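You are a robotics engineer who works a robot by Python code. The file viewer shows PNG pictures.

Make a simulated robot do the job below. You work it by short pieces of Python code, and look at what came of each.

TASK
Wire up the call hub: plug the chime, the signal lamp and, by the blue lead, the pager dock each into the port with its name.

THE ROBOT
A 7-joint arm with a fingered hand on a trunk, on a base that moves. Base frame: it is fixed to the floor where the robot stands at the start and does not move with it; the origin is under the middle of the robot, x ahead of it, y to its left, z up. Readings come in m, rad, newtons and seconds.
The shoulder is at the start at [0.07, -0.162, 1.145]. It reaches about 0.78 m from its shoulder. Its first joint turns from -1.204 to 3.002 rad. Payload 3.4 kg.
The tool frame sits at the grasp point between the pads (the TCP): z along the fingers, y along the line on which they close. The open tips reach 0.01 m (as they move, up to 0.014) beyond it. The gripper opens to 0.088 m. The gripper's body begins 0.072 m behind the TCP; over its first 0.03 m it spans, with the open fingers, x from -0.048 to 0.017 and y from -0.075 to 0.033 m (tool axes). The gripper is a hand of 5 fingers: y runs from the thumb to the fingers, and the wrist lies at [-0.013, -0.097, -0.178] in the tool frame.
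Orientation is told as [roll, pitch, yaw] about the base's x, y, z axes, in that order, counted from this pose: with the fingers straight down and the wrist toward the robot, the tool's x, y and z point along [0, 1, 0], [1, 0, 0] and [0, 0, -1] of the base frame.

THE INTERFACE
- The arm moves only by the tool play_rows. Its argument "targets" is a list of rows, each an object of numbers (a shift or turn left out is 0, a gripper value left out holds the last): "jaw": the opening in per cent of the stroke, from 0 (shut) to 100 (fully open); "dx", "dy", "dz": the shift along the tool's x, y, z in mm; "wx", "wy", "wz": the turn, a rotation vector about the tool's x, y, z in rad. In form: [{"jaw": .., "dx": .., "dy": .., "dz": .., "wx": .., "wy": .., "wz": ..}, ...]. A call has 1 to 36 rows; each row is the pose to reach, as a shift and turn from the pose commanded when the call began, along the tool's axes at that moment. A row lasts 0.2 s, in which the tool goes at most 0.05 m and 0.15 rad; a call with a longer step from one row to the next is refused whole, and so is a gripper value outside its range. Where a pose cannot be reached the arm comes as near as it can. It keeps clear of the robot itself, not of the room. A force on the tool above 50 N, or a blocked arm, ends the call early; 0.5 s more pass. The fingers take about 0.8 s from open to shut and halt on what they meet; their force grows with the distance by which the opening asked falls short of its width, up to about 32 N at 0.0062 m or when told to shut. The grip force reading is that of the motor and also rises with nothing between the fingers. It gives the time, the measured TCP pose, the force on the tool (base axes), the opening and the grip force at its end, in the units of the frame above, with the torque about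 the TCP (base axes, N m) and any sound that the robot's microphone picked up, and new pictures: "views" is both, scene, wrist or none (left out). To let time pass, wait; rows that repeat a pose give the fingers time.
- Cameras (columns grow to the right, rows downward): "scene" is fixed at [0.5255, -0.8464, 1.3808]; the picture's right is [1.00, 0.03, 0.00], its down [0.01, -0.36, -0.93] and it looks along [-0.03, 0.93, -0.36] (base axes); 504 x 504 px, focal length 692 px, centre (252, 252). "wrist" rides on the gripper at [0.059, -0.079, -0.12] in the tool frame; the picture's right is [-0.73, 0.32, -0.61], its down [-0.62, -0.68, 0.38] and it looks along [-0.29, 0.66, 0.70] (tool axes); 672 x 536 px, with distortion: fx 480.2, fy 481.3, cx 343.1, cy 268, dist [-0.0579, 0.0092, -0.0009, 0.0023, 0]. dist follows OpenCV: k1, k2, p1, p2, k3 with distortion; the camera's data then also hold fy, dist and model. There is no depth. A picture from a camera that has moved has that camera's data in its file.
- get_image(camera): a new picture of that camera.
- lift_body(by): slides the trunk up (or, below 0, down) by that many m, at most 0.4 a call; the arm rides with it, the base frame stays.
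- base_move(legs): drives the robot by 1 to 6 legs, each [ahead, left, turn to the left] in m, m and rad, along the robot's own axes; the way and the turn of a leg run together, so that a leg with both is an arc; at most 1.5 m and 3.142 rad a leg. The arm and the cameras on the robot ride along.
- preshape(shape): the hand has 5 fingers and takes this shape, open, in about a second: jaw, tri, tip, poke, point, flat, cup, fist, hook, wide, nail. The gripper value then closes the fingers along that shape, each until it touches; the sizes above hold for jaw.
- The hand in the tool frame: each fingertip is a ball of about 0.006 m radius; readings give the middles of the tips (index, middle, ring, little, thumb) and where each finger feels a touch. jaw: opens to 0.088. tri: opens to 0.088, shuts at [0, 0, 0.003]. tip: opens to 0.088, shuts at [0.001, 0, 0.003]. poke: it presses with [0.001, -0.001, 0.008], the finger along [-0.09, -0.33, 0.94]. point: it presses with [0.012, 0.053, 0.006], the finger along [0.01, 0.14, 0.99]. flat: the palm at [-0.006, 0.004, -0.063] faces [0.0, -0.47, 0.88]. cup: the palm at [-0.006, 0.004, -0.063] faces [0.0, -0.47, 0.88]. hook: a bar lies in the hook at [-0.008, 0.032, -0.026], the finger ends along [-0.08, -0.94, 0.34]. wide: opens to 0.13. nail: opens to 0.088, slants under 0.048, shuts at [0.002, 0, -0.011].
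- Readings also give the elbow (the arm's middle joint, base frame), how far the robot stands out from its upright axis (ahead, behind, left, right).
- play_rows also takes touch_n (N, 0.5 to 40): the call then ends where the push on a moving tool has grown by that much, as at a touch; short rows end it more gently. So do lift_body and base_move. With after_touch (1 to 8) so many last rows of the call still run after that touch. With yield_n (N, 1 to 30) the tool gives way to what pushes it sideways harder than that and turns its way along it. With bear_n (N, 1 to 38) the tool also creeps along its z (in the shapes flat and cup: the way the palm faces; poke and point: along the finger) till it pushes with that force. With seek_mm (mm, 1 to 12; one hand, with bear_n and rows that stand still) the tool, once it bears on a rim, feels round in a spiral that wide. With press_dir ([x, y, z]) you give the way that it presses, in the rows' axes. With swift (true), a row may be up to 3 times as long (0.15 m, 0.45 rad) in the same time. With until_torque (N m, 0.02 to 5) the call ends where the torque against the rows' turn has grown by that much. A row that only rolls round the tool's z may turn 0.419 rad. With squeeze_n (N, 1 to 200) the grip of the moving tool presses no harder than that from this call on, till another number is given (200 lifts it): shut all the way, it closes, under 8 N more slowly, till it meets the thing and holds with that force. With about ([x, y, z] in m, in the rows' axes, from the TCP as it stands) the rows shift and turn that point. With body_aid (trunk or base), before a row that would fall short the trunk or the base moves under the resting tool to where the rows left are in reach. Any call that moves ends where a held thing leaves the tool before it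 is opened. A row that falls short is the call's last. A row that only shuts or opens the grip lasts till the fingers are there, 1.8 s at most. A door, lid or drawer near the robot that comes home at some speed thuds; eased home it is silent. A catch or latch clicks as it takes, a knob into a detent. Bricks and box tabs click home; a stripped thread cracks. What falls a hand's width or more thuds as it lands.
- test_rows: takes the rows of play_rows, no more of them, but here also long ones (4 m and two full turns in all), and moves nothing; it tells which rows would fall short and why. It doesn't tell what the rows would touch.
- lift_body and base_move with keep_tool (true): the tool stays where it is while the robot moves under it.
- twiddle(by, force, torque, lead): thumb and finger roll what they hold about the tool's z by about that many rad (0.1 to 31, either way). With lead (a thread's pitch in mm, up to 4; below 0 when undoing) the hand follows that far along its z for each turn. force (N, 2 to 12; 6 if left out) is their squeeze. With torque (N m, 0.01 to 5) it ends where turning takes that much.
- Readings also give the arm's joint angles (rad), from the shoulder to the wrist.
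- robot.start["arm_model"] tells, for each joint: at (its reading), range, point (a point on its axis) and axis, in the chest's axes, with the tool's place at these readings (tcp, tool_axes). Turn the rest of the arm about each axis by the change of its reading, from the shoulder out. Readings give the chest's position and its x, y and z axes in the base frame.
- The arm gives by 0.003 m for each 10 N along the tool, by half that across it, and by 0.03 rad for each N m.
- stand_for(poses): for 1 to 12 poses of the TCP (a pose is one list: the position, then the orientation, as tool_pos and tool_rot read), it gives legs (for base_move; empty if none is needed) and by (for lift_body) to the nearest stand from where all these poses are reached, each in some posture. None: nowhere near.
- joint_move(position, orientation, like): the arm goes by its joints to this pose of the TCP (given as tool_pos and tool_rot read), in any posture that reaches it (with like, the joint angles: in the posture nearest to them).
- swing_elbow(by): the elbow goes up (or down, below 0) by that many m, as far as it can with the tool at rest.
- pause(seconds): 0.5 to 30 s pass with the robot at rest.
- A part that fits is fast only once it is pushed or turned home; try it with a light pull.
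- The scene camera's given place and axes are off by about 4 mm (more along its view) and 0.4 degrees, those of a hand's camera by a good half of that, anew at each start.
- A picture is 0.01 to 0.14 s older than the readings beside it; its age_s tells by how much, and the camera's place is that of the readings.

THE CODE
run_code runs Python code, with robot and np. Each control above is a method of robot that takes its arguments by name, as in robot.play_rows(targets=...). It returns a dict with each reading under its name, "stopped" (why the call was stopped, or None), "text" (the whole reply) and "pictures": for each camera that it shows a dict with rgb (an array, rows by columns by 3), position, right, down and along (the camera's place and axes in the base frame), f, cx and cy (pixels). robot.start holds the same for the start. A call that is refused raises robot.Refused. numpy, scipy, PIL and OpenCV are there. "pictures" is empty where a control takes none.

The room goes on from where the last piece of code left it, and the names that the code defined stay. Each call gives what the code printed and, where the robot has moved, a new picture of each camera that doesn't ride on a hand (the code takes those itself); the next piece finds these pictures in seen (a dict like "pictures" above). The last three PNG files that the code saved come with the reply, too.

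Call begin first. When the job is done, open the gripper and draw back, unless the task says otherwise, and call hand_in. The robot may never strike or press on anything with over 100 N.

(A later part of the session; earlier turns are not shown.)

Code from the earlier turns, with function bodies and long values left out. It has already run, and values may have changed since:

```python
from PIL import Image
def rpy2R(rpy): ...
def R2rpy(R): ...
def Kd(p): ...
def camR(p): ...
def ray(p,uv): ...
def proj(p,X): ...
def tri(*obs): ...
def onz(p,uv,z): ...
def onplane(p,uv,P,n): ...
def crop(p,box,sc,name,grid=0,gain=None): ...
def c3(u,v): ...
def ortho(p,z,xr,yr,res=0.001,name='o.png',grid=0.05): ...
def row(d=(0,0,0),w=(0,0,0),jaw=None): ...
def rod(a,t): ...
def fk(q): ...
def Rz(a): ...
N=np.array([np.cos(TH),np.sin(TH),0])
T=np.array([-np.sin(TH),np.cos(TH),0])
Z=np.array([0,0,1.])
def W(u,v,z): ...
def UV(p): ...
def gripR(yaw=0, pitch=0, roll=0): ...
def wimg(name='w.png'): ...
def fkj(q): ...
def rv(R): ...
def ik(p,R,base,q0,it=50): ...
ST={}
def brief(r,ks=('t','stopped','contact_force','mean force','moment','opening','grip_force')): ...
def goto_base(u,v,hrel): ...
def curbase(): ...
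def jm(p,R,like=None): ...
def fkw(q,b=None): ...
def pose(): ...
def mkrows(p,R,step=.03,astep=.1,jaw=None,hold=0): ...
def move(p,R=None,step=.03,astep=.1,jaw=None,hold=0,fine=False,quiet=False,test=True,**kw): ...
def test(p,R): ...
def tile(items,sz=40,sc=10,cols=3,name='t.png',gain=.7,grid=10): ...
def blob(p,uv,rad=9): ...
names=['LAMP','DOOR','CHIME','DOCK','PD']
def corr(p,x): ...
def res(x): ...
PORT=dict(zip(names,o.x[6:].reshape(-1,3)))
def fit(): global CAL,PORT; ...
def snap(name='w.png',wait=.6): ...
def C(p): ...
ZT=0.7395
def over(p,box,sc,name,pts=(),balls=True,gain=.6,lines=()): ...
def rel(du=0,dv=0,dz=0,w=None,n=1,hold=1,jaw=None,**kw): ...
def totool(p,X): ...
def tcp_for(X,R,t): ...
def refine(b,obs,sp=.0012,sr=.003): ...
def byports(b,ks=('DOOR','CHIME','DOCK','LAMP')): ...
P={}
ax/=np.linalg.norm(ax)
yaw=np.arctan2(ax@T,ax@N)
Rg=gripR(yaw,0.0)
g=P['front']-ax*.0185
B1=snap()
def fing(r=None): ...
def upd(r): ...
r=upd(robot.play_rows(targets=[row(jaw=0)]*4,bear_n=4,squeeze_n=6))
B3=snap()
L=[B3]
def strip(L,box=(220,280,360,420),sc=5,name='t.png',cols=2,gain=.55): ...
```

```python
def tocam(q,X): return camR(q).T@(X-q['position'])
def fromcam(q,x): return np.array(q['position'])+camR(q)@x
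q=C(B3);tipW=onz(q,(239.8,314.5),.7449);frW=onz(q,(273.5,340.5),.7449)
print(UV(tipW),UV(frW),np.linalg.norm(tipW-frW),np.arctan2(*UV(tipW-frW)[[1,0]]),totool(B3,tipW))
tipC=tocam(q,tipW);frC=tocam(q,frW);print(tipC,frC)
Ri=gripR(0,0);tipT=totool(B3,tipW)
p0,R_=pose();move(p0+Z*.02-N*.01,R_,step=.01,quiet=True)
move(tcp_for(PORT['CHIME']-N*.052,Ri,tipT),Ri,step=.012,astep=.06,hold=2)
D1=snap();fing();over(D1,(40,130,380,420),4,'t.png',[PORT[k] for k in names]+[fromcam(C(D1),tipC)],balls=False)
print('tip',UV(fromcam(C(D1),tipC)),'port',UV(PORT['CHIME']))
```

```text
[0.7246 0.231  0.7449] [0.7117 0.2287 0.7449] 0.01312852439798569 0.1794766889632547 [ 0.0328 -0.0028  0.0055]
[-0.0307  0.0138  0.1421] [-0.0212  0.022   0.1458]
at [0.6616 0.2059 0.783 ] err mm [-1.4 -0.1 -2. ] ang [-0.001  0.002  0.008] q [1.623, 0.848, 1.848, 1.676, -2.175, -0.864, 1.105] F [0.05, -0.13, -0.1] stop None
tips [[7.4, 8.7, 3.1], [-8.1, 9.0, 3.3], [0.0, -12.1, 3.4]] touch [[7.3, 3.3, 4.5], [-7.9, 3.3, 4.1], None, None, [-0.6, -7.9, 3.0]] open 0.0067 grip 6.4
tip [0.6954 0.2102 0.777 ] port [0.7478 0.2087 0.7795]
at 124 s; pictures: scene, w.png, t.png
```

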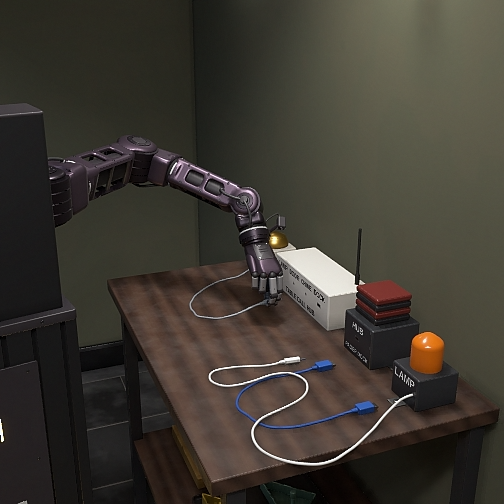

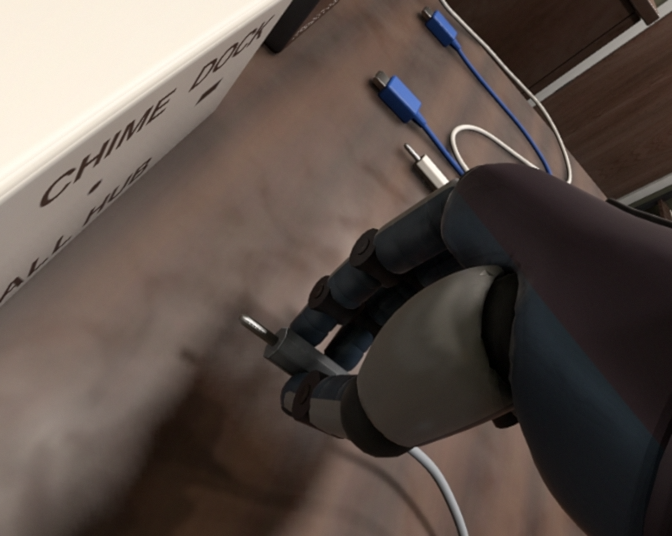

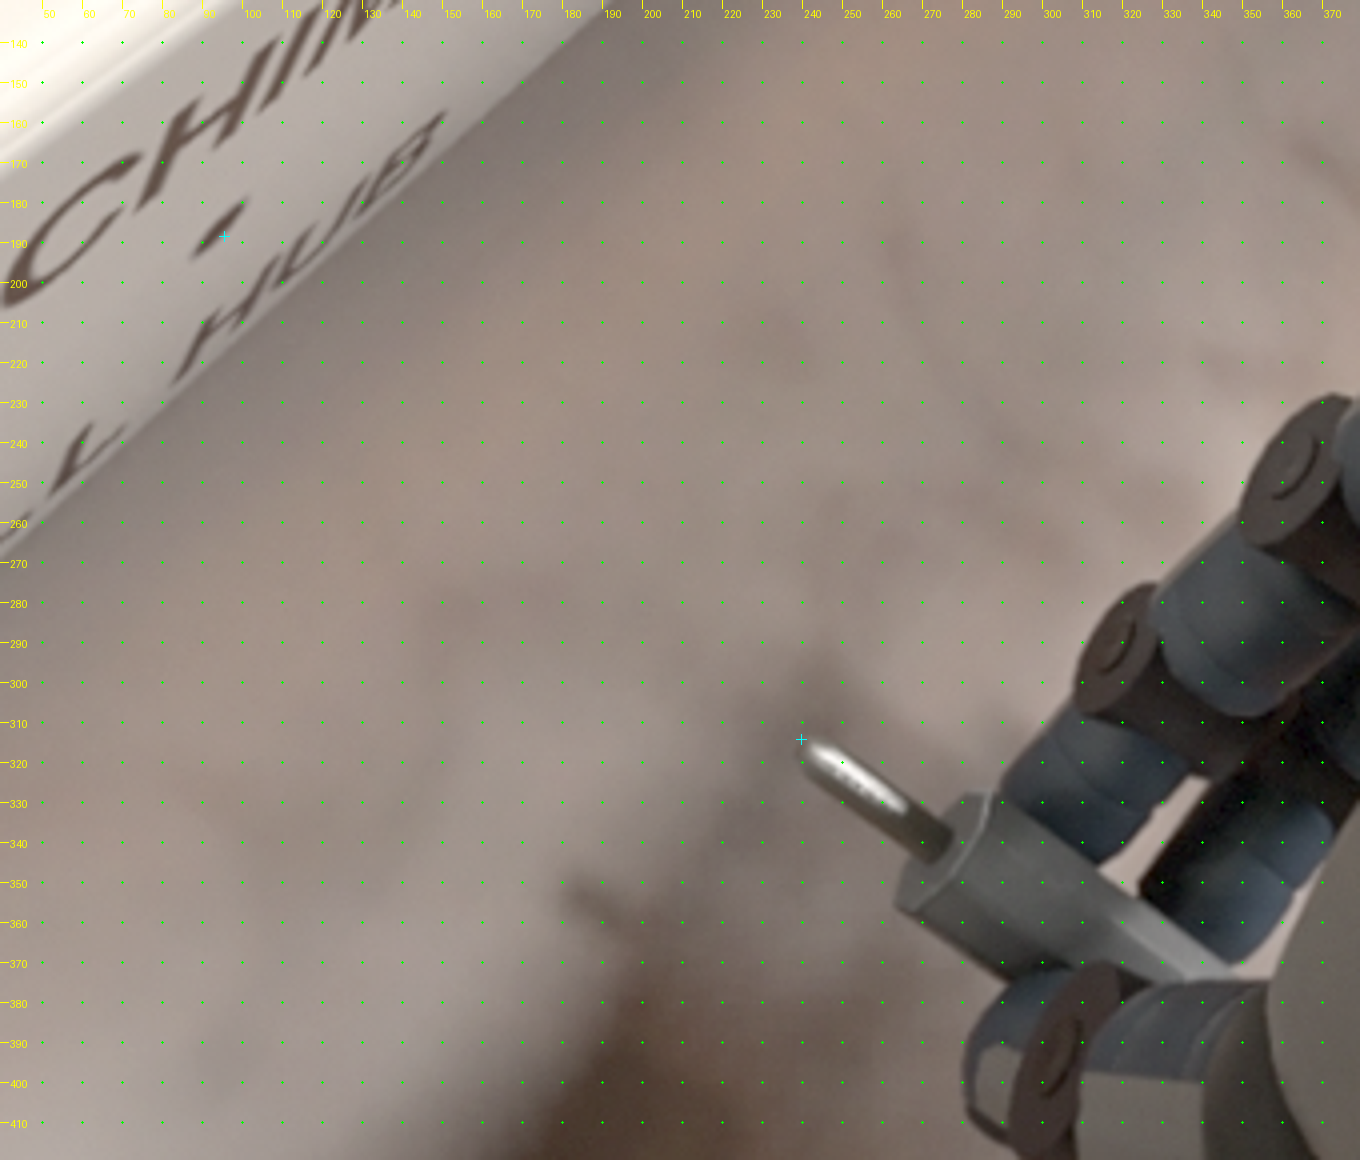

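```python
d1=byports(D1,('CHIME','DOCK'))
def camray(p,uv): return camR(p).T@ray(p,uv)[1]
tipC=camray(D1,(241,316.3))*np.linalg.norm(tipC)
e=UV(PORT['CHIME']-fromcam(d1,tipC))*1000;print(e)
rel(du=e[0]-25,dv=e[1],dz=e[2],n=5,hold=2)
D2=snap(None);e=UV(PORT['CHIME']-fromcam(C(D2),tipC))*1000;print(e)
rel(du=e[0]-5,n=6,hold=2,touch_n=2.5)
D3=snap();e=UV(PORT['CHIME']-fromcam(C(D3),tipC))*1000;print(e)
def scene(n=6):
    ps=[robot.get_image(camera='scene')['pictures']['scene'] for i in range(n)]
    p=dict(ps[0]);p['rgb']=np.mean([x['rgb'] for x in ps],0).round().astype(np.uint8);return p
sc=scene();crop(sc,(280,275,325,312),24,'t.png',5)
print(proj(sc,PORT['CHIME']),proj(sc,fromcam(C(D3),tipC)),proj(sc,PORT['DOCK']))
```

```text
pose corr mm [-0.68  0.58  0.46] rot [ 0.0013  0.0004 -0.0008] res [ 0.   0.1 -0.  -0.1]
[53.6154 -2.108   1.9886]
uvz [0.6924 0.2036 0.7856] {'t': 125.7, 'stopped': None, 'contact_force': [0.5, 0.1, -1.4], 'mean force': [0.15, 0.33, 0.0], 'moment': [0.0, 0.02, 0.01], 'opening': 0.0052, 'grip_force': 6.3}
[24.9266  2.0269 -0.3764]
uvz [0.7113 0.2042 0.7862] {'t': 128.1, 'stopped': None, 'contact_force': [1.3, -0.4, 1.3], 'mean force': [0.22, 0.04, -0.35], 'moment': [-0.01, -0.03, 0.0], 'opening': 0.0055, 'grip_force': 5.9}
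[ 4.8918  1.4638 -0.8279]
[306.534  292.6041] [304.7549 292.8672] [319.5092 303.9569]
at 129 s; pictures: scene, w.png, t.png
```

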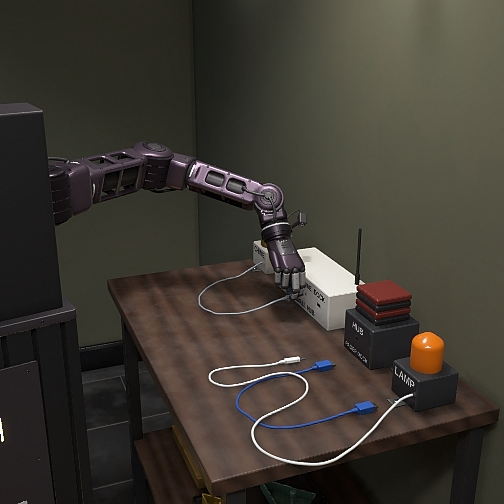

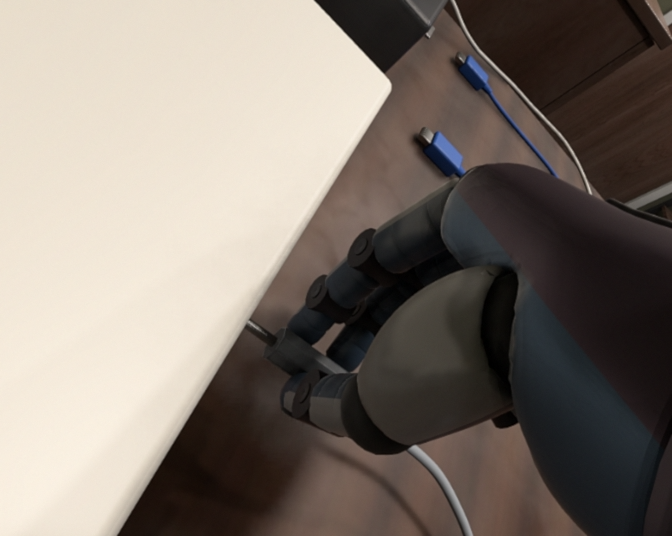

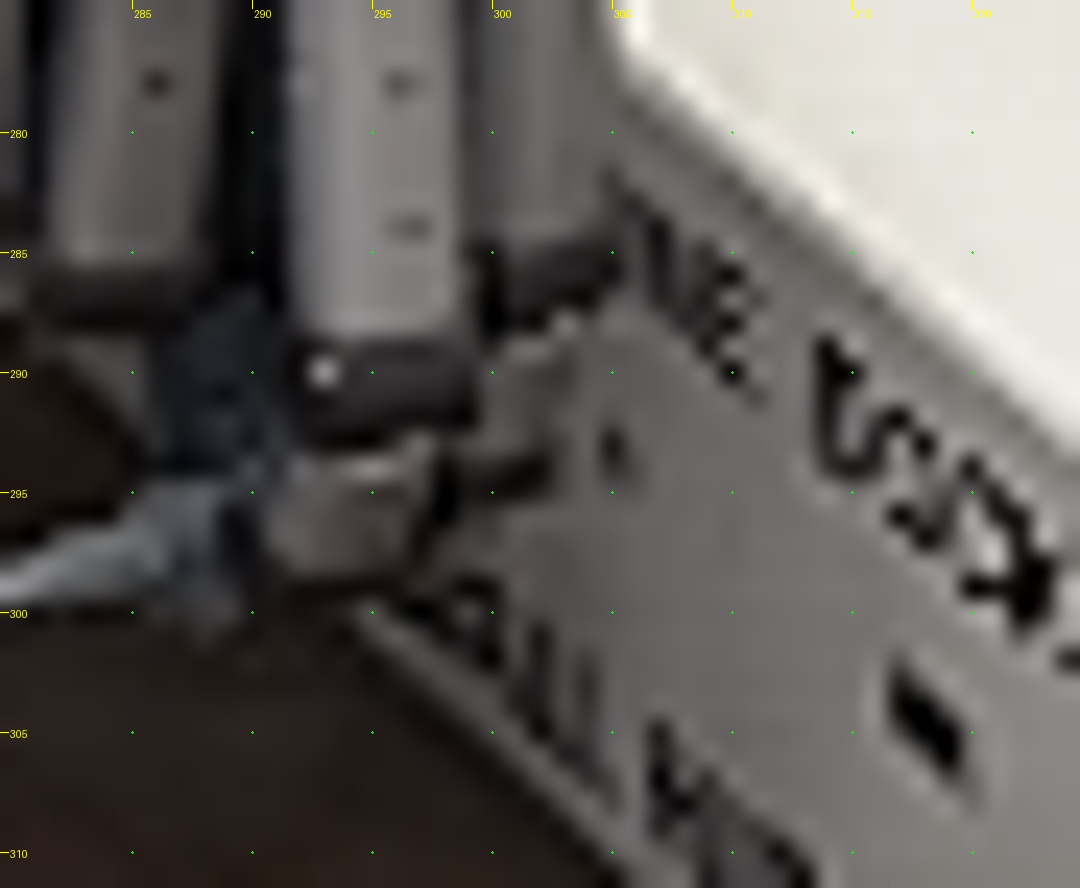

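```python
def where(b):
    e=UV(fromcam(C(b),tipC)-TGT)*1000;e2=UV(b['tp']+b['tR']@tipT-TGT)*1000
    print('tip rel port: cam',e.round(1),'tool',e2.round(1),'F uvz',UV(ST['mean force']).round(2),'M',UV(ST['moment']).round(3))
TGT=PORT['CHIME']
rel(dv=.5,dz=-.7,hold=2)
r=rel(du=14,n=20,hold=0,touch_n=2.0)
D4=snap();where(D4);fing();strip([D3,D4])
```

```text
uvz [0.7125 0.2043 0.7854] {'t': 129.4, 'stopped': None, 'contact_force': [0.1, -0.2, 0.5], 'mean force': [0.1, -0.54, -0.28], 'moment': [0.0, 0.01, 0.02], 'opening': 0.0056, 'grip_force': 6.3}
uvz [0.7204 0.2046 0.7862] {'t': 133.2, 'stopped': "stopped in row 16: the force on the tool changed by as much as was asked; the commanded pose now lies on the row's line, as far along as the tool got", 'contact_force': [-1.4, -0.4, -0.2], 'moment': [-0.05, 0.0, -0.01], 'opening': 0.005, 'grip_force': 5.9}
tip rel port: cam [ 4.  -0.4  0.6] tool [ 5.3 -0.9  1.1] F uvz [-1.39 -0.69 -0.53] M [ 0.012  0.028 -0.02 ]
tips [[6.4, 7.7, 2.6], [-7.6, 9.1, 3.1], [-1.1, -12.0, 3.0]] touch [[7.0, 3.9, 4.0], [-7.9, 4.1, 4.1], None, None, [-0.2, -7.1, 4.5]] open 0.005 grip 6.3
at 134 s; pictures: scene, w.png, t.png
```

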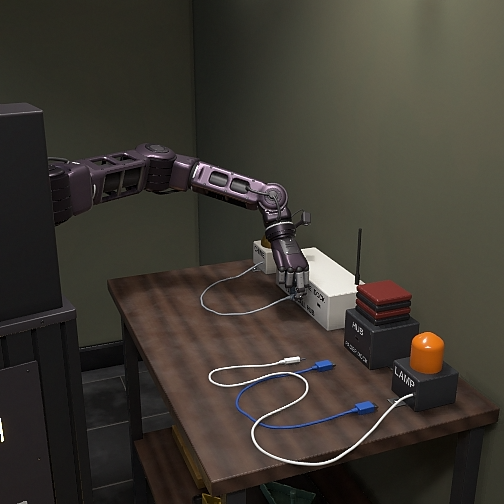

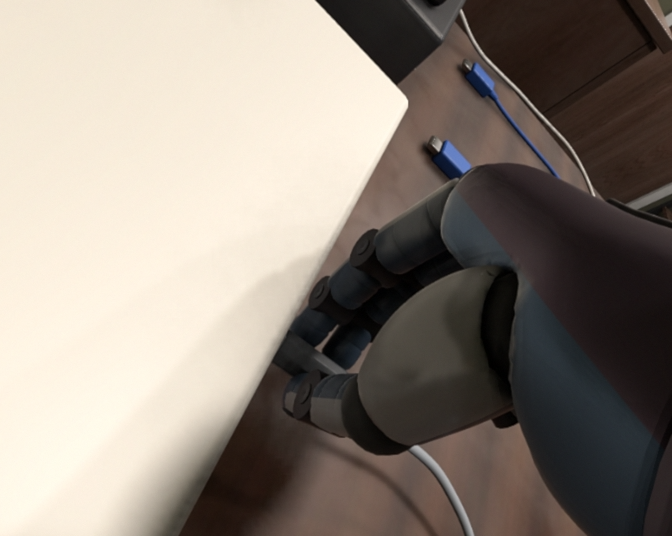

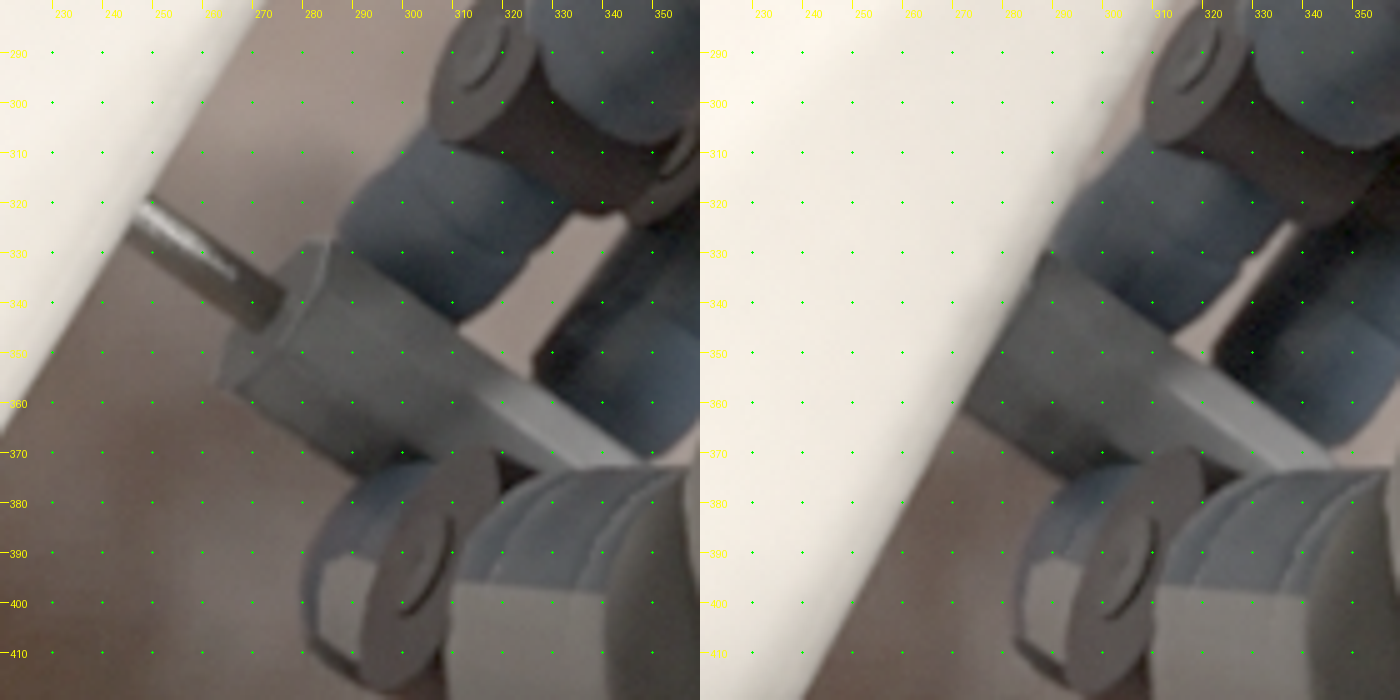

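```python
L=[D4]
for i in range(4):
    r=upd(robot.play_rows(targets=[row(pose()[1].T@W(.75*(k+1),0,0)) for k in range(2)]+[row(pose()[1].T@W(1.5,0,0))]*2,squeeze_n=9))
    b=snap(None,.5);where(b);L.append(b)
    if r.get('sound') or r['stopped']: print(r['text'])
    if UV(ST['mean force'])[0]<-7: break
fing();strip(L[-2:],box=(260,290,400,430));print(ST['text'])
```

```text
tip rel port: cam [ 4.6 -0.2  0.5] tool [ 6.2 -2.5  1.7] F uvz [-2.83 -1.04 -0.23] M [-0.006  0.035 -0.03 ]
tip rel port: cam [ 4.6 -0.2  2.4] tool [ 6.3 -1.1  0.7] F uvz [-4.44 -0.27 -0.2 ] M [ 0.009 -0.004  0.01 ]
tip rel port: cam [7.5 0.3 1. ] tool [ 8.8 -0.7  1.4] F uvz [-4.31 -0.54  0.01] M [-0.028  0.012 -0.03 ]
tip rel port: cam [8.2 0.9 1.4] tool [10.1 -0.1  1.4] F uvz [-5.45  0.19  0.16] M [0.007 0.041 0.01 ]
tips [[6.2, 7.3, 3.1], [-6.4, 7.8, 2.4], [0.0, -11.4, 2.5]] touch [[6.9, 3.6, 4.2], [-7.1, 4.4, 3.9], None, None, [-0.3, -7.7, 3.6]] open 0.0058 grip 8.8
t: 139.4
tool_pos: [0.5839, 0.4766, 0.7865]
tool_rot: [-0.003, -0.002, -1.153]
contact_force: [-5.5, -2.2, -0.3]
mean force: [-5.08, -1.99, 0.16]
moment: [-0.01, 0.04, 0.01]
opening: 0.0058
grip_force: 8.8
shape: tri
fingertips: [[0.0062, 0.0073, 0.0031], [-0.0064, 0.0078, 0.0024], [-0.0209, -0.0043, -0.055], [-0.0304, -0.0046, -0.0593], [0.0, -0.0114, 0.0025]]
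touch: [[0.0069, 0.0036, 0.0042], [-0.0071, 0.0044, 0.0039], -, -, [-0.0003, -0.0077, 0.0036]]
joint angles: [1.527, 1.012, 1.862, 1.318, -2.243, -1.023, 1.237]
elbow: [0.279, 0.5744, 1.033]
trunk travel left (down, up): [-0.53, 0.41]
robot x, y, heading: [0.0286, 0.1561, 2.159]
stands out: [0.282, 0.261, 0.261, 0.734]
chest position: [0.0328, 0.1561, 1.0435]
chest axes: [[-0.5552, 0.8317, 0.0001], [-0.8317, -0.5552, 0.0019], [0.0016, 0.001, 1.0]]
at 139 s; pictures: scene, t.png
```

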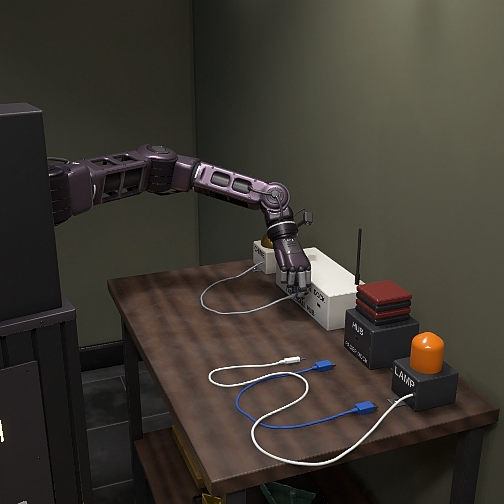

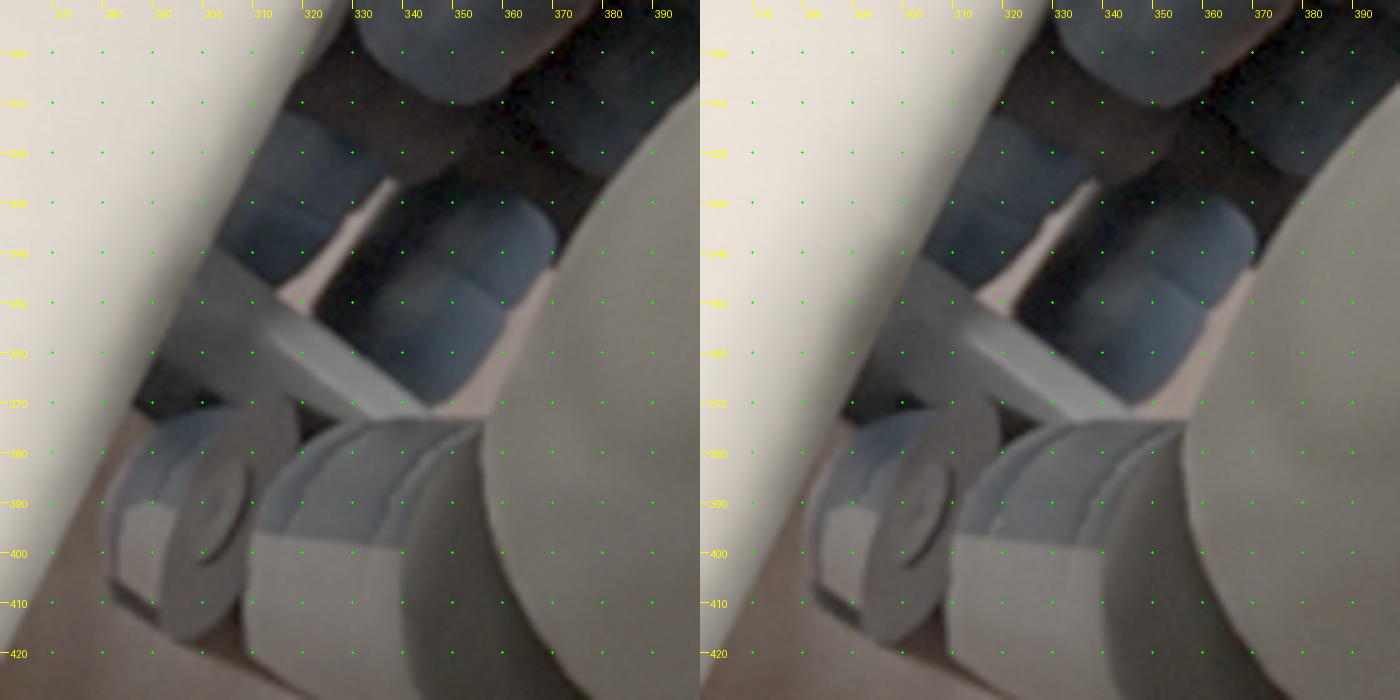

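```python
def push(n,d=1.5,lim=12,sq=None,dv=0,dz=0):
    for i in range(n):
        D=pose()[1].T@W(d,dv,dz);kw={} if sq is None else dict(squeeze_n=sq)
        r=upd(robot.play_rows(targets=[row(D/2),row(D),row(D),row(D)],**kw))
        extra={k:v for k,v in r.items() if 'sound' in k or 'hear' in k}
        if extra or r['stopped']: print(extra,r['stopped'])
        b=snap(None,.5);where(b);L.append(b)
        if UV(ST['mean force'])[0]<-lim: break
push(5,lim=9,sq=11)
fing();strip(L[-2:],box=(280,290,460,470),sc=4);print(ST['text'])
sc=scene();crop(sc,(265,260,335,320),15,'t2.png',5)
```

```text
tip rel port: cam [ 8.4 -0.4  0.5] tool [10.1 -2.3  1.7] F uvz [-6.39  0.17  0.42] M [ 0.032 -0.003 -0.01 ]
tip rel port: cam [10.3  0.4  0.9] tool [10.7 -1.4  0.6] F uvz [-8.47 -0.34  0.91] M [ 0.029  0.042 -0.01 ]
tip rel port: cam [12.1 -1.2  0.4] tool [12.5 -0.5  1.9] F uvz [-9.87  0.22  0.47] M [0.013 0.005 0.02 ]
tips [[6.8, 6.7, 2.4], [-7.2, 6.7, 3.5], [-1.1, -12.0, 2.2]] touch [[6.5, 2.7, 4.2], [-7.3, 4.4, 2.8], None, None, [-1.0, -8.2, 3.3]] open 0.0065 grip 11.0
t: 143.6
tool_pos: [0.5863, 0.4772, 0.7871]
tool_rot: [-0.007, -0.001, -1.153]
contact_force: [-10.7, -3.4, -0.1]
mean force: [-9.14, -3.72, 0.47]
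moment: [0.01, 0.01, 0.02]
opening: 0.0065
grip_force: 11.0
shape: tri
fingertips: [[0.0068, 0.0067, 0.0024], [-0.0072, 0.0067, 0.0035], [-0.0209, -0.0043, -0.055], [-0.0304, -0.0046, -0.0593], [-0.0011, -0.012, 0.0022]]
touch: [[0.0065, 0.0027, 0.0042], [-0.0073, 0.0044, 0.0028], -, -, [-0.001, -0.0082, 0.0033]]
joint angles: [1.517, 1.026, 1.869, 1.29, -2.246, -1.037, 1.248]
elbow: [0.2809, 0.5693, 1.03]
trunk travel left (down, up): [-0.53, 0.41]
robot x, y, heading: [0.0285, 0.1561, 2.159]
stands out: [0.278, 0.261, 0.261, 0.737]
chest position: [0.0298, 0.1548, 1.0447]
chest axes: [[-0.5552, 0.8317, -0.0001], [-0.8317, -0.5552, 0.001], [0.0008, 0.0007, 1.0]]
at 144 s; pictures: scene, t.png, t2.png
```

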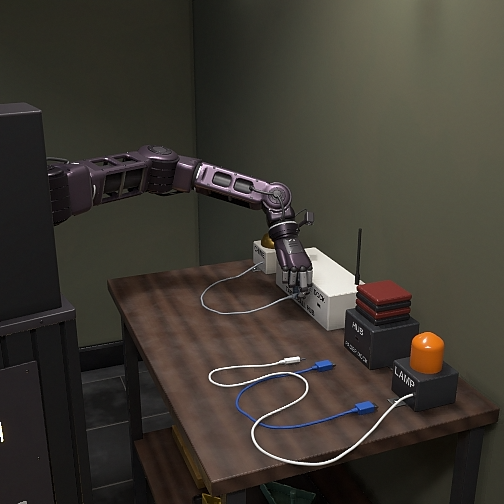

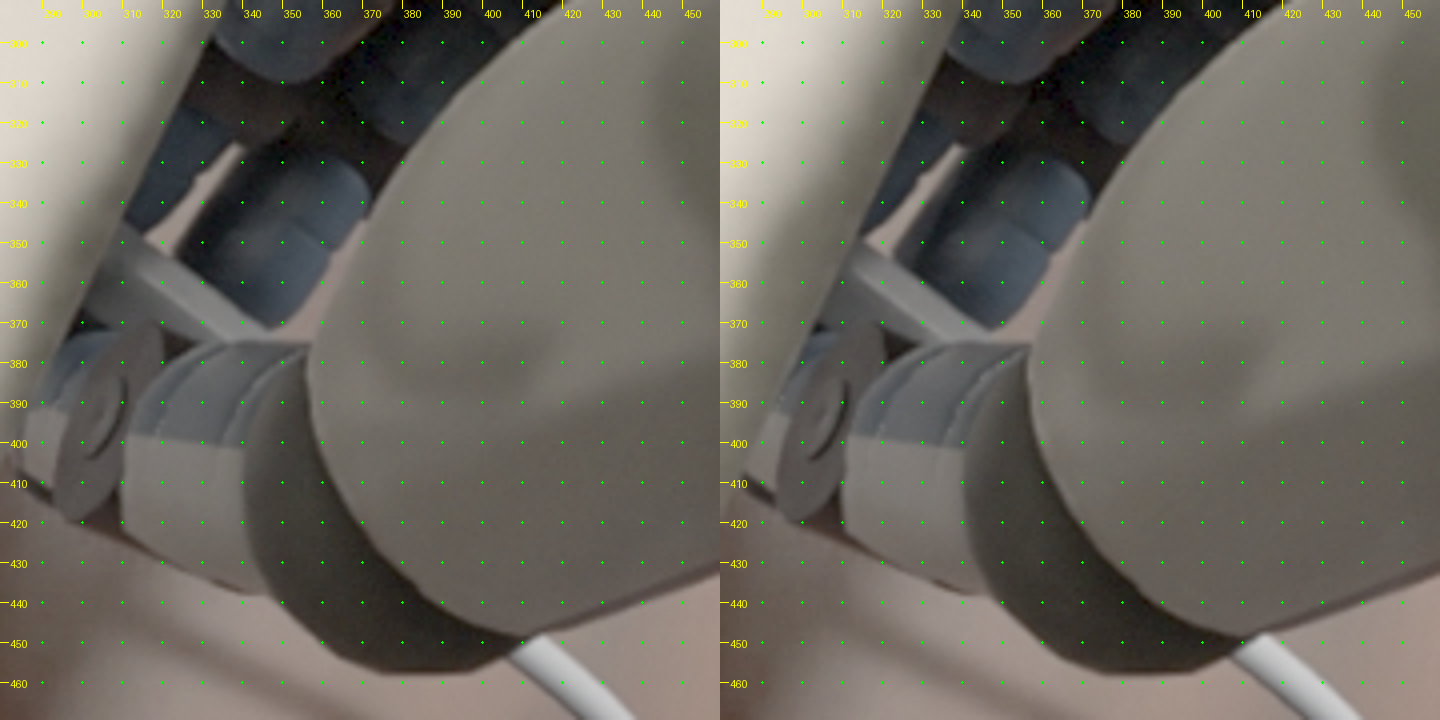

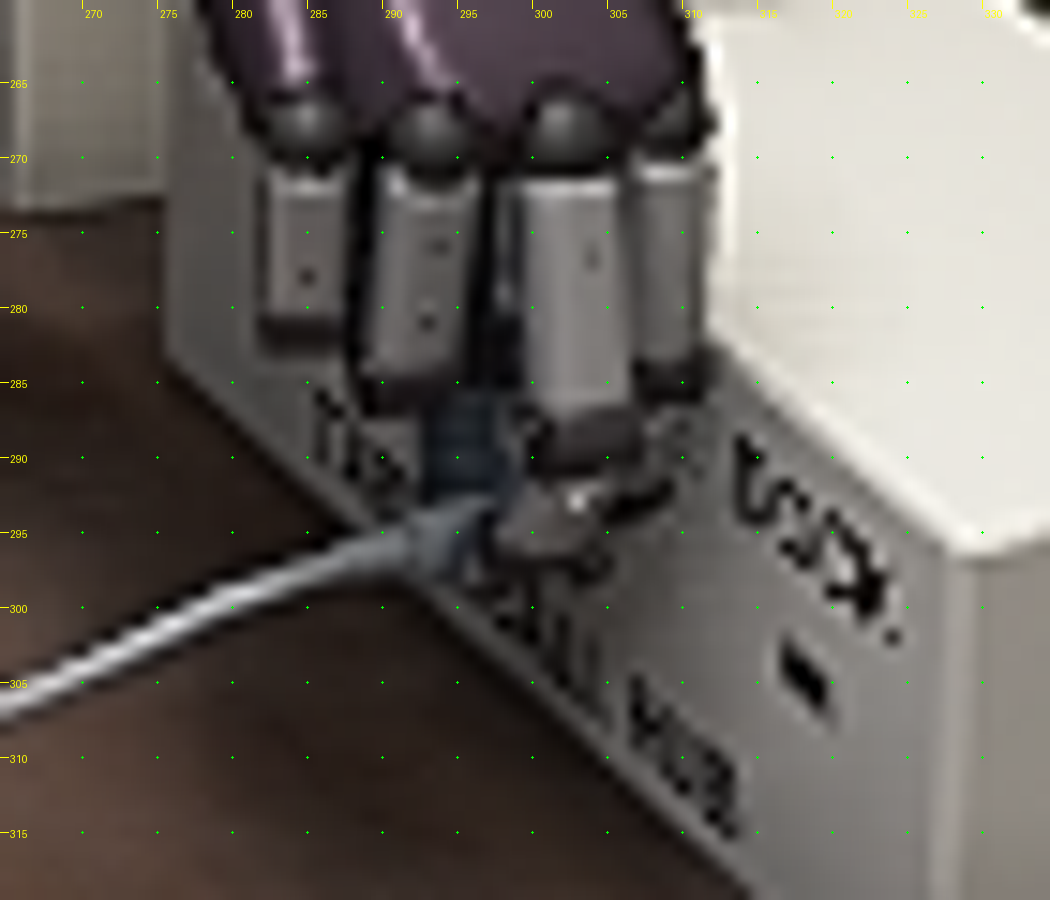

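```python
push(4,d=1.2,lim=14,sq=14)
fing();print(ST['text'])
```

```text
tip rel port: cam [12.5 -1.5  0.2] tool [12.8 -1.4  0.6] F uvz [-11.08   1.55   1.31] M [0.038 0.038 0.05 ]
tip rel port: cam [13.8 -1.3  2. ] tool [14.4 -1.6  0.3] F uvz [-13.42   2.12   1.88] M [-0.01   0.026  0.01 ]
tip rel port: cam [14.  -0.8 -0.2] tool [14.6 -2.4  0.8] F uvz [-15.37   1.43   1.77] M [ 0.005 -0.013 -0.01 ]
tips [[6.8, 6.7, 2.4], [-7.5, 6.7, 1.1], [-1.1, -12.0, 2.2]] touch [[5.6, 2.9, 3.7], [-7.2, 3.5, 2.9], None, None, [-1.4, -8.0, 3.2]] open 0.0059 grip 14.1
t: 147.8
tool_pos: [0.5888, 0.4765, 0.7859]
tool_rot: [-0.004, 0.0, -1.159]
contact_force: [-14.3, -5.5, 2.2]
mean force: [-14.68, -4.79, 1.77]
moment: [0.01, -0.01, -0.01]
opening: 0.0059
grip_force: 14.1
shape: tri
fingertips: [[0.0068, 0.0067, 0.0024], [-0.0075, 0.0067, 0.0011], [-0.0209, -0.0043, -0.055], [-0.0304, -0.0046, -0.0593], [-0.0011, -0.012, 0.0022]]
touch: [[0.0056, 0.0029, 0.0037], [-0.0072, 0.0035, 0.0029], -, -, [-0.0014, -0.008, 0.0032]]
joint angles: [1.504, 1.038, 1.876, 1.262, -2.251, -1.049, 1.265]
elbow: [0.2867, 0.5701, 1.0307]
trunk travel left (down, up): [-0.53, 0.41]
robot x, y, heading: [0.0285, 0.1561, 2.159]
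stands out: [0.274, 0.261, 0.261, 0.74]
chest position: [0.0292, 0.1557, 1.0446]
chest axes: [[-0.5552, 0.8317, -0.0005], [-0.8317, -0.5552, -0.0002], [-0.0005, 0.0003, 1.0]]
at 148 s; pictures: scene
```

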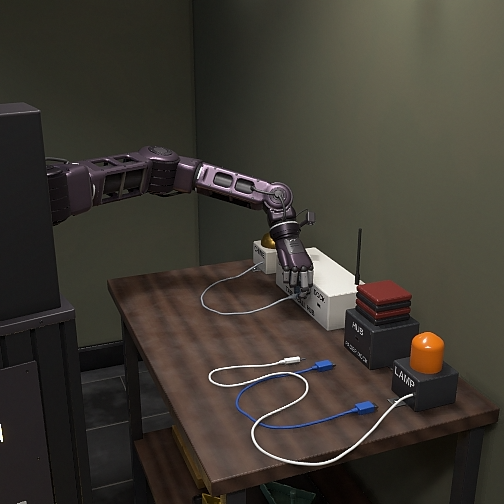

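```python
def unload():
    for i in range(8):
        F=UV(ST['mean force'])
        if F[0]>-1.5: break
        d=np.clip(F*[.3,.15,.15],-2,2)
        D=pose()[1].T@W(*d);r=upd(robot.play_rows(targets=[row(D)]*4));print(d.round(1),UV(r['mean force']).round(1),UV(r['tool_pos']))
unload()
r=upd(robot.play_rows(targets=[row(jaw=28)]*2));brief(r)
rel(du=-6,dz=10,n=3,hold=0);rel(du=-30,dz=25,n=4,hold=0)
move(W(.685,.235,.815),gripR(.1,.25),jaw=50,hold=2,step=.015)
F1=snap();over(F1,(100,150,340,350),5,'t.png',[PORT['CHIME']],balls=False)
```

```text
[-2.   0.2  0.3] [-11.9   0.6   1. ] [0.7291 0.2039 0.7859]
[-2.   0.1  0.1] [-7.3  0.1  0.5] [0.7282 0.2064 0.7872]
[-2.   0.   0.1] [-4.2  1.1  1.5] [0.7275 0.2061 0.787 ]
[-1.3  0.2  0.2] [-1.5  1.7  2.1] [0.7277 0.2057 0.7872]
[-0.5  0.3  0.3] [1.1 3.2 2.2] [0.7276 0.2053 0.7872]
uvz [0.7264 0.2054 0.7869] {'t': 154.8, 'stopped': None, 'contact_force': [0.0, 0.6, -0.2], 'mean force': [0.15, 0.71, -0.15], 'moment': [0.02, 0.01, 0.01], 'opening': 0.0248, 'grip_force': 0.0}
uvz [0.7218 0.2053 0.7987] {'t': 155.8, 'stopped': None, 'contact_force': [0.2, -0.8, -0.8], 'moment': [-0.01, -0.01, 0.0], 'opening': 0.0248, 'grip_force': 0.1}
uvz [0.6893 0.2055 0.8223] {'t': 156.9, 'stopped': None, 'contact_force': [0.2, 0.4, -0.2], 'moment': [0.0, 0.05, -0.02], 'opening': 0.0248, 'grip_force': 0.0}
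at [0.6858 0.2333 0.815 ] err mm [ 0.8 -1.7  0. ] ang [ 0.001 -0.003 -0.004] q [1.669, 0.717, 1.784, 1.817, -1.962, -0.67, 1.014] F [0.05, 0.02, 0.06] stop None
at 159 s; pictures: scene, w.png, t.png
```

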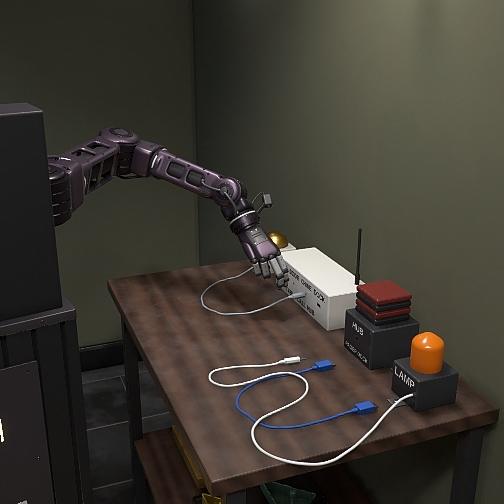

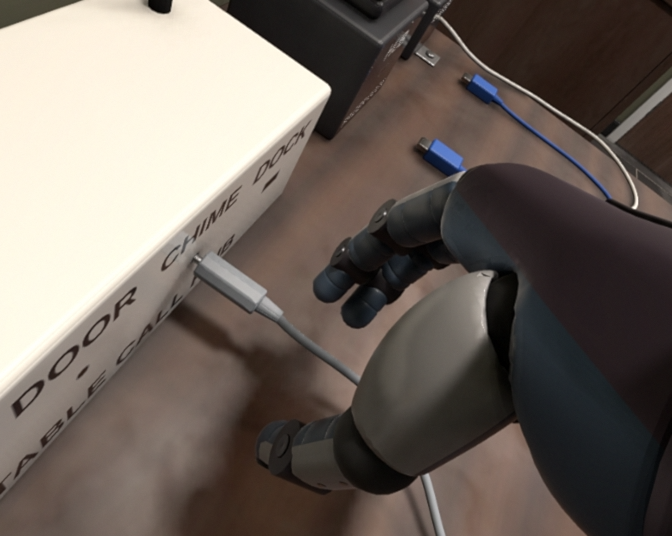

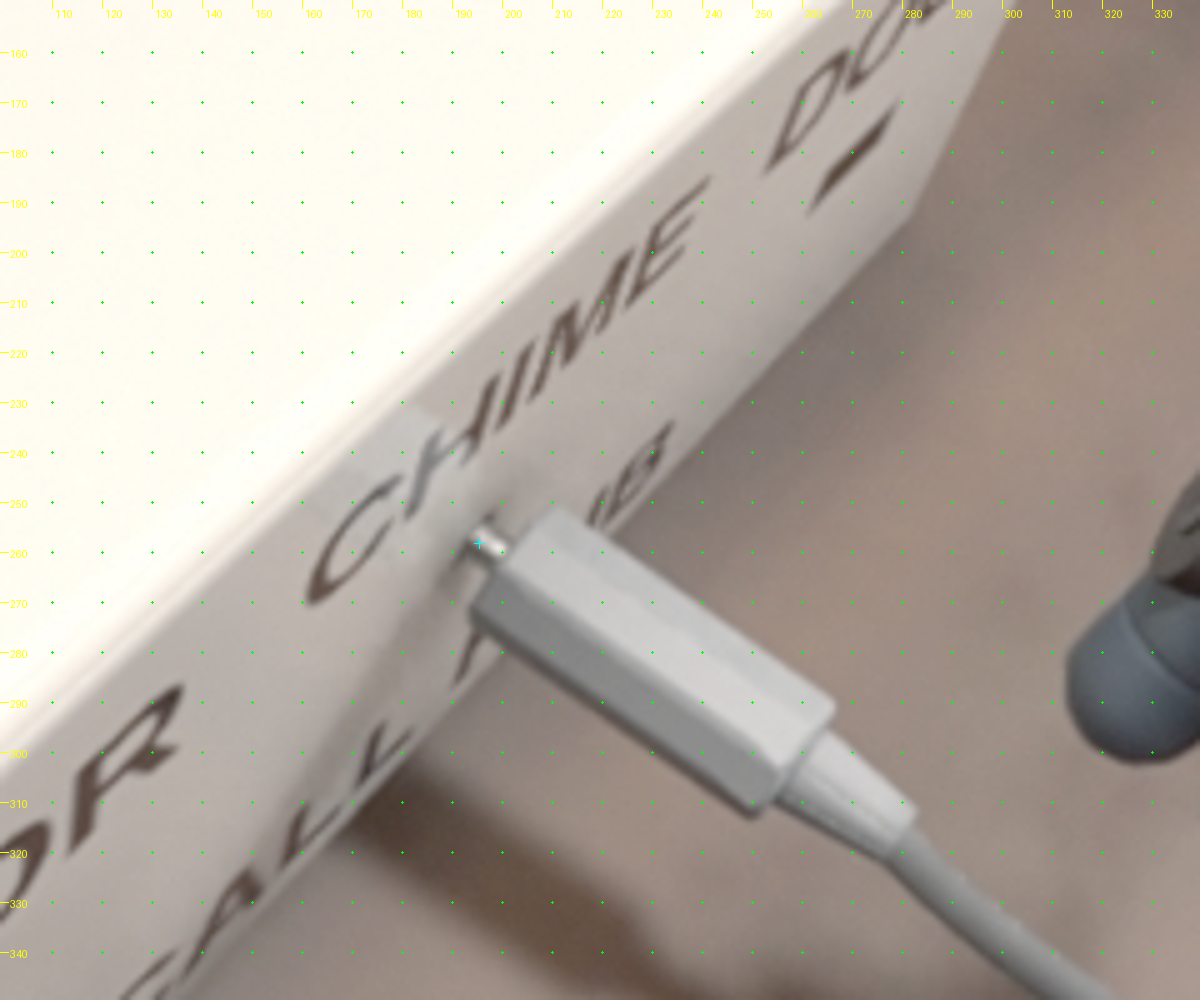

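```python
f1=refine(F1,[(PORT[k],blob(F1,proj(C(F1),PORT[k]),14)) for k in ('DOOR','DOCK')])
def alongaxis(q,uv,X0,ax=N):
    o,v=ray(q,uv);A=np.array([ax,-v]).T;t=np.linalg.lstsq(A,o-X0,rcond=None)[0];return t[0]*1000,UV((o+v*t[1])-(X0+ax*t[0]))*1000
print(proj(f1,PORT['CHIME']))
for k,uv in dict(front=(202.2,261.5),rear=(258.2,302),boot=(280,317)).items(): print(k,alongaxis(f1,uv,PORT['CHIME']))
r=upd(robot.preshape(shape='tip'));r=upd(robot.play_rows(targets=[row(jaw=30)]*2));fing()
Rp=gripR(0,0.4)
def tipcentre(R): return R@np.array([.0035,-.001,.0045])
X=PORT['CHIME']-N*.021
move(X-tipcentre(Rp)+Z*.02-N*.008,Rp,hold=1,step=.012)
move(X-tipcentre(Rp),Rp,hold=2,step=.006)
F2=snap();fing();over(F2,(200,250,400,450),5,'t.png',[PORT['CHIME']])
```

```text
pose corr mm [-0.44  0.15  0.1 ] rot [-0.0004  0.0006  0.0002] res [-0.  0.  0.  0.]
[194.4516 257.3585]
front (np.float64(-3.459186434196122), array([ 0.    , -0.3504,  0.2273]))
rear (np.float64(-30.97039091490143), array([-0.    ,  0.0247, -0.0159]))
boot (np.float64(-41.53365624901702), array([ 0.    , -0.0179,  0.0116]))
tips [[1.9, 18.0, 2.7], [-6.9, -2.7, -38.6], [0.2, -19.2, 2.7]] touch [] open 0.0248 grip 0.1
at [0.7148 0.2105 0.8019] err mm [ 1.   2.8 -0.4] ang [ 0.008  0.002 -0.001] q [1.585, 0.799, 1.852, 1.745, -1.88, -0.593, 1.134] F [-0.1, 0.0, -0.5] stop None
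at [0.721  0.2068 0.7822] err mm [-0.8 -1.  -0.1] ang [-0.002  0.002 -0.002] q [1.522, 0.829, 1.925, 1.693, -1.887, -0.572, 1.173] F [0.76, 0.13, -0.14] stop None
tips [[1.6, 19.6, 3.5], [-6.9, -2.7, -38.6], [0.8, -20.1, 3.2]] touch [] open 0.0252 grip 0.0
at 164 s; pictures: scene, w.png, t.png
```

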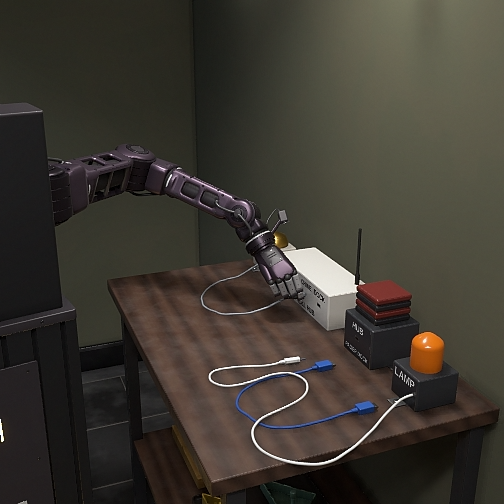

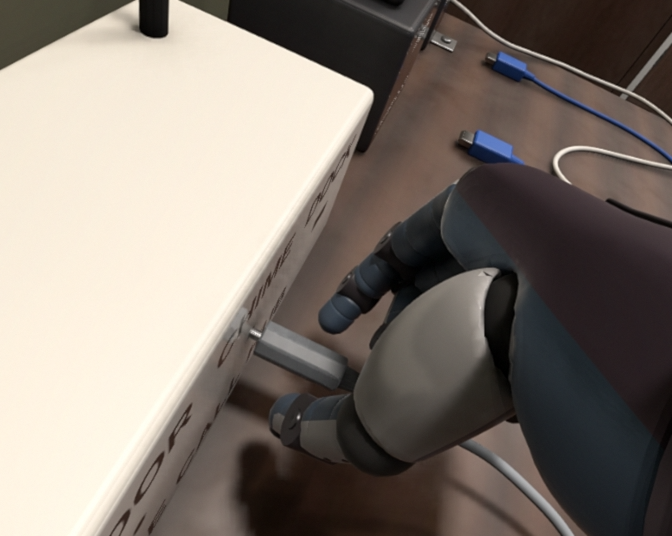

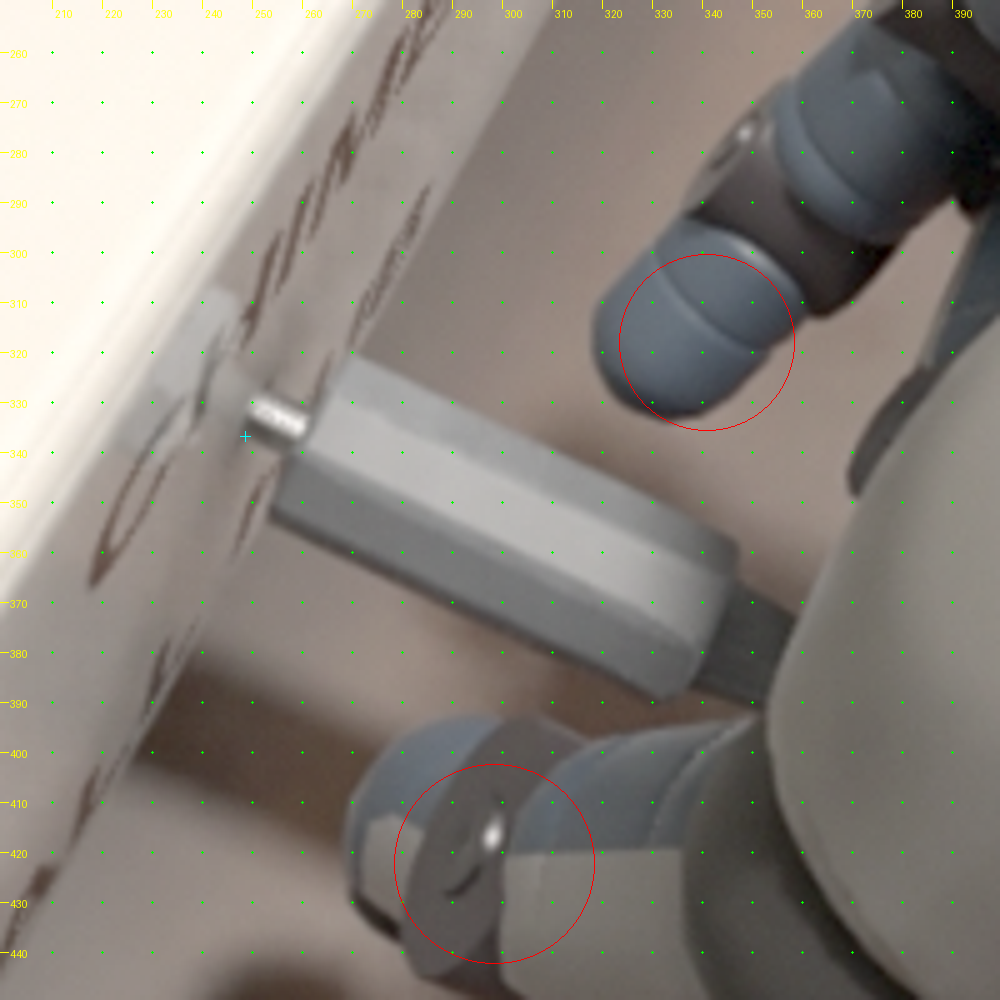

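```python
rel(dv=-.8,hold=1)
r=upd(robot.play_rows(targets=[row(jaw=0)]*2,squeeze_n=7));fing();print(UV(r['mean force']))
r=upd(robot.play_rows(targets=[row(jaw=0)]*3,squeeze_n=16));fing();print(UV(r['mean force']))
F3=snap();fing();print(UV(ST['mean force']));strip([F2,F3],box=(220,290,360,430))
```

```text
uvz [0.721  0.2068 0.7822] {'t': 164.9, 'stopped': None, 'contact_force': [-0.1, 0.4, 0.1], 'moment': [0.02, 0.01, -0.01], 'opening': 0.0252, 'grip_force': 0.0}
tips [[1.5, 8.0, 3.4], [-7.3, -2.8, -43.1], [-0.1, -11.2, 2.0]] touch [[2.0, 4.4, 2.3], None, None, None, [0.5, -6.6, 1.6]] open 0.008 grip 6.5
[0.0887 0.5827 0.12  ]
tips [[1.5, 8.0, 3.4], [-7.3, -2.1, -48.3], [-0.1, -9.9, 1.3]] touch [[1.3, 5.5, 0.9], None, None, None, [1.0, -5.2, 1.6]] open 0.0059 grip 7.6
[-0.5091  0.8632  0.03  ]
tips [[1.5, 8.0, 3.4], [-7.3, -2.1, -48.3], [-0.1, -9.9, 1.3]] touch [[0.5, 4.8, 1.0], None, None, None, [1.3, -6.1, 0.0]] open 0.0068 grip 7.1
[-0.1558  0.1437  0.17  ]
at 168 s; pictures: scene, w.png, t.png
```

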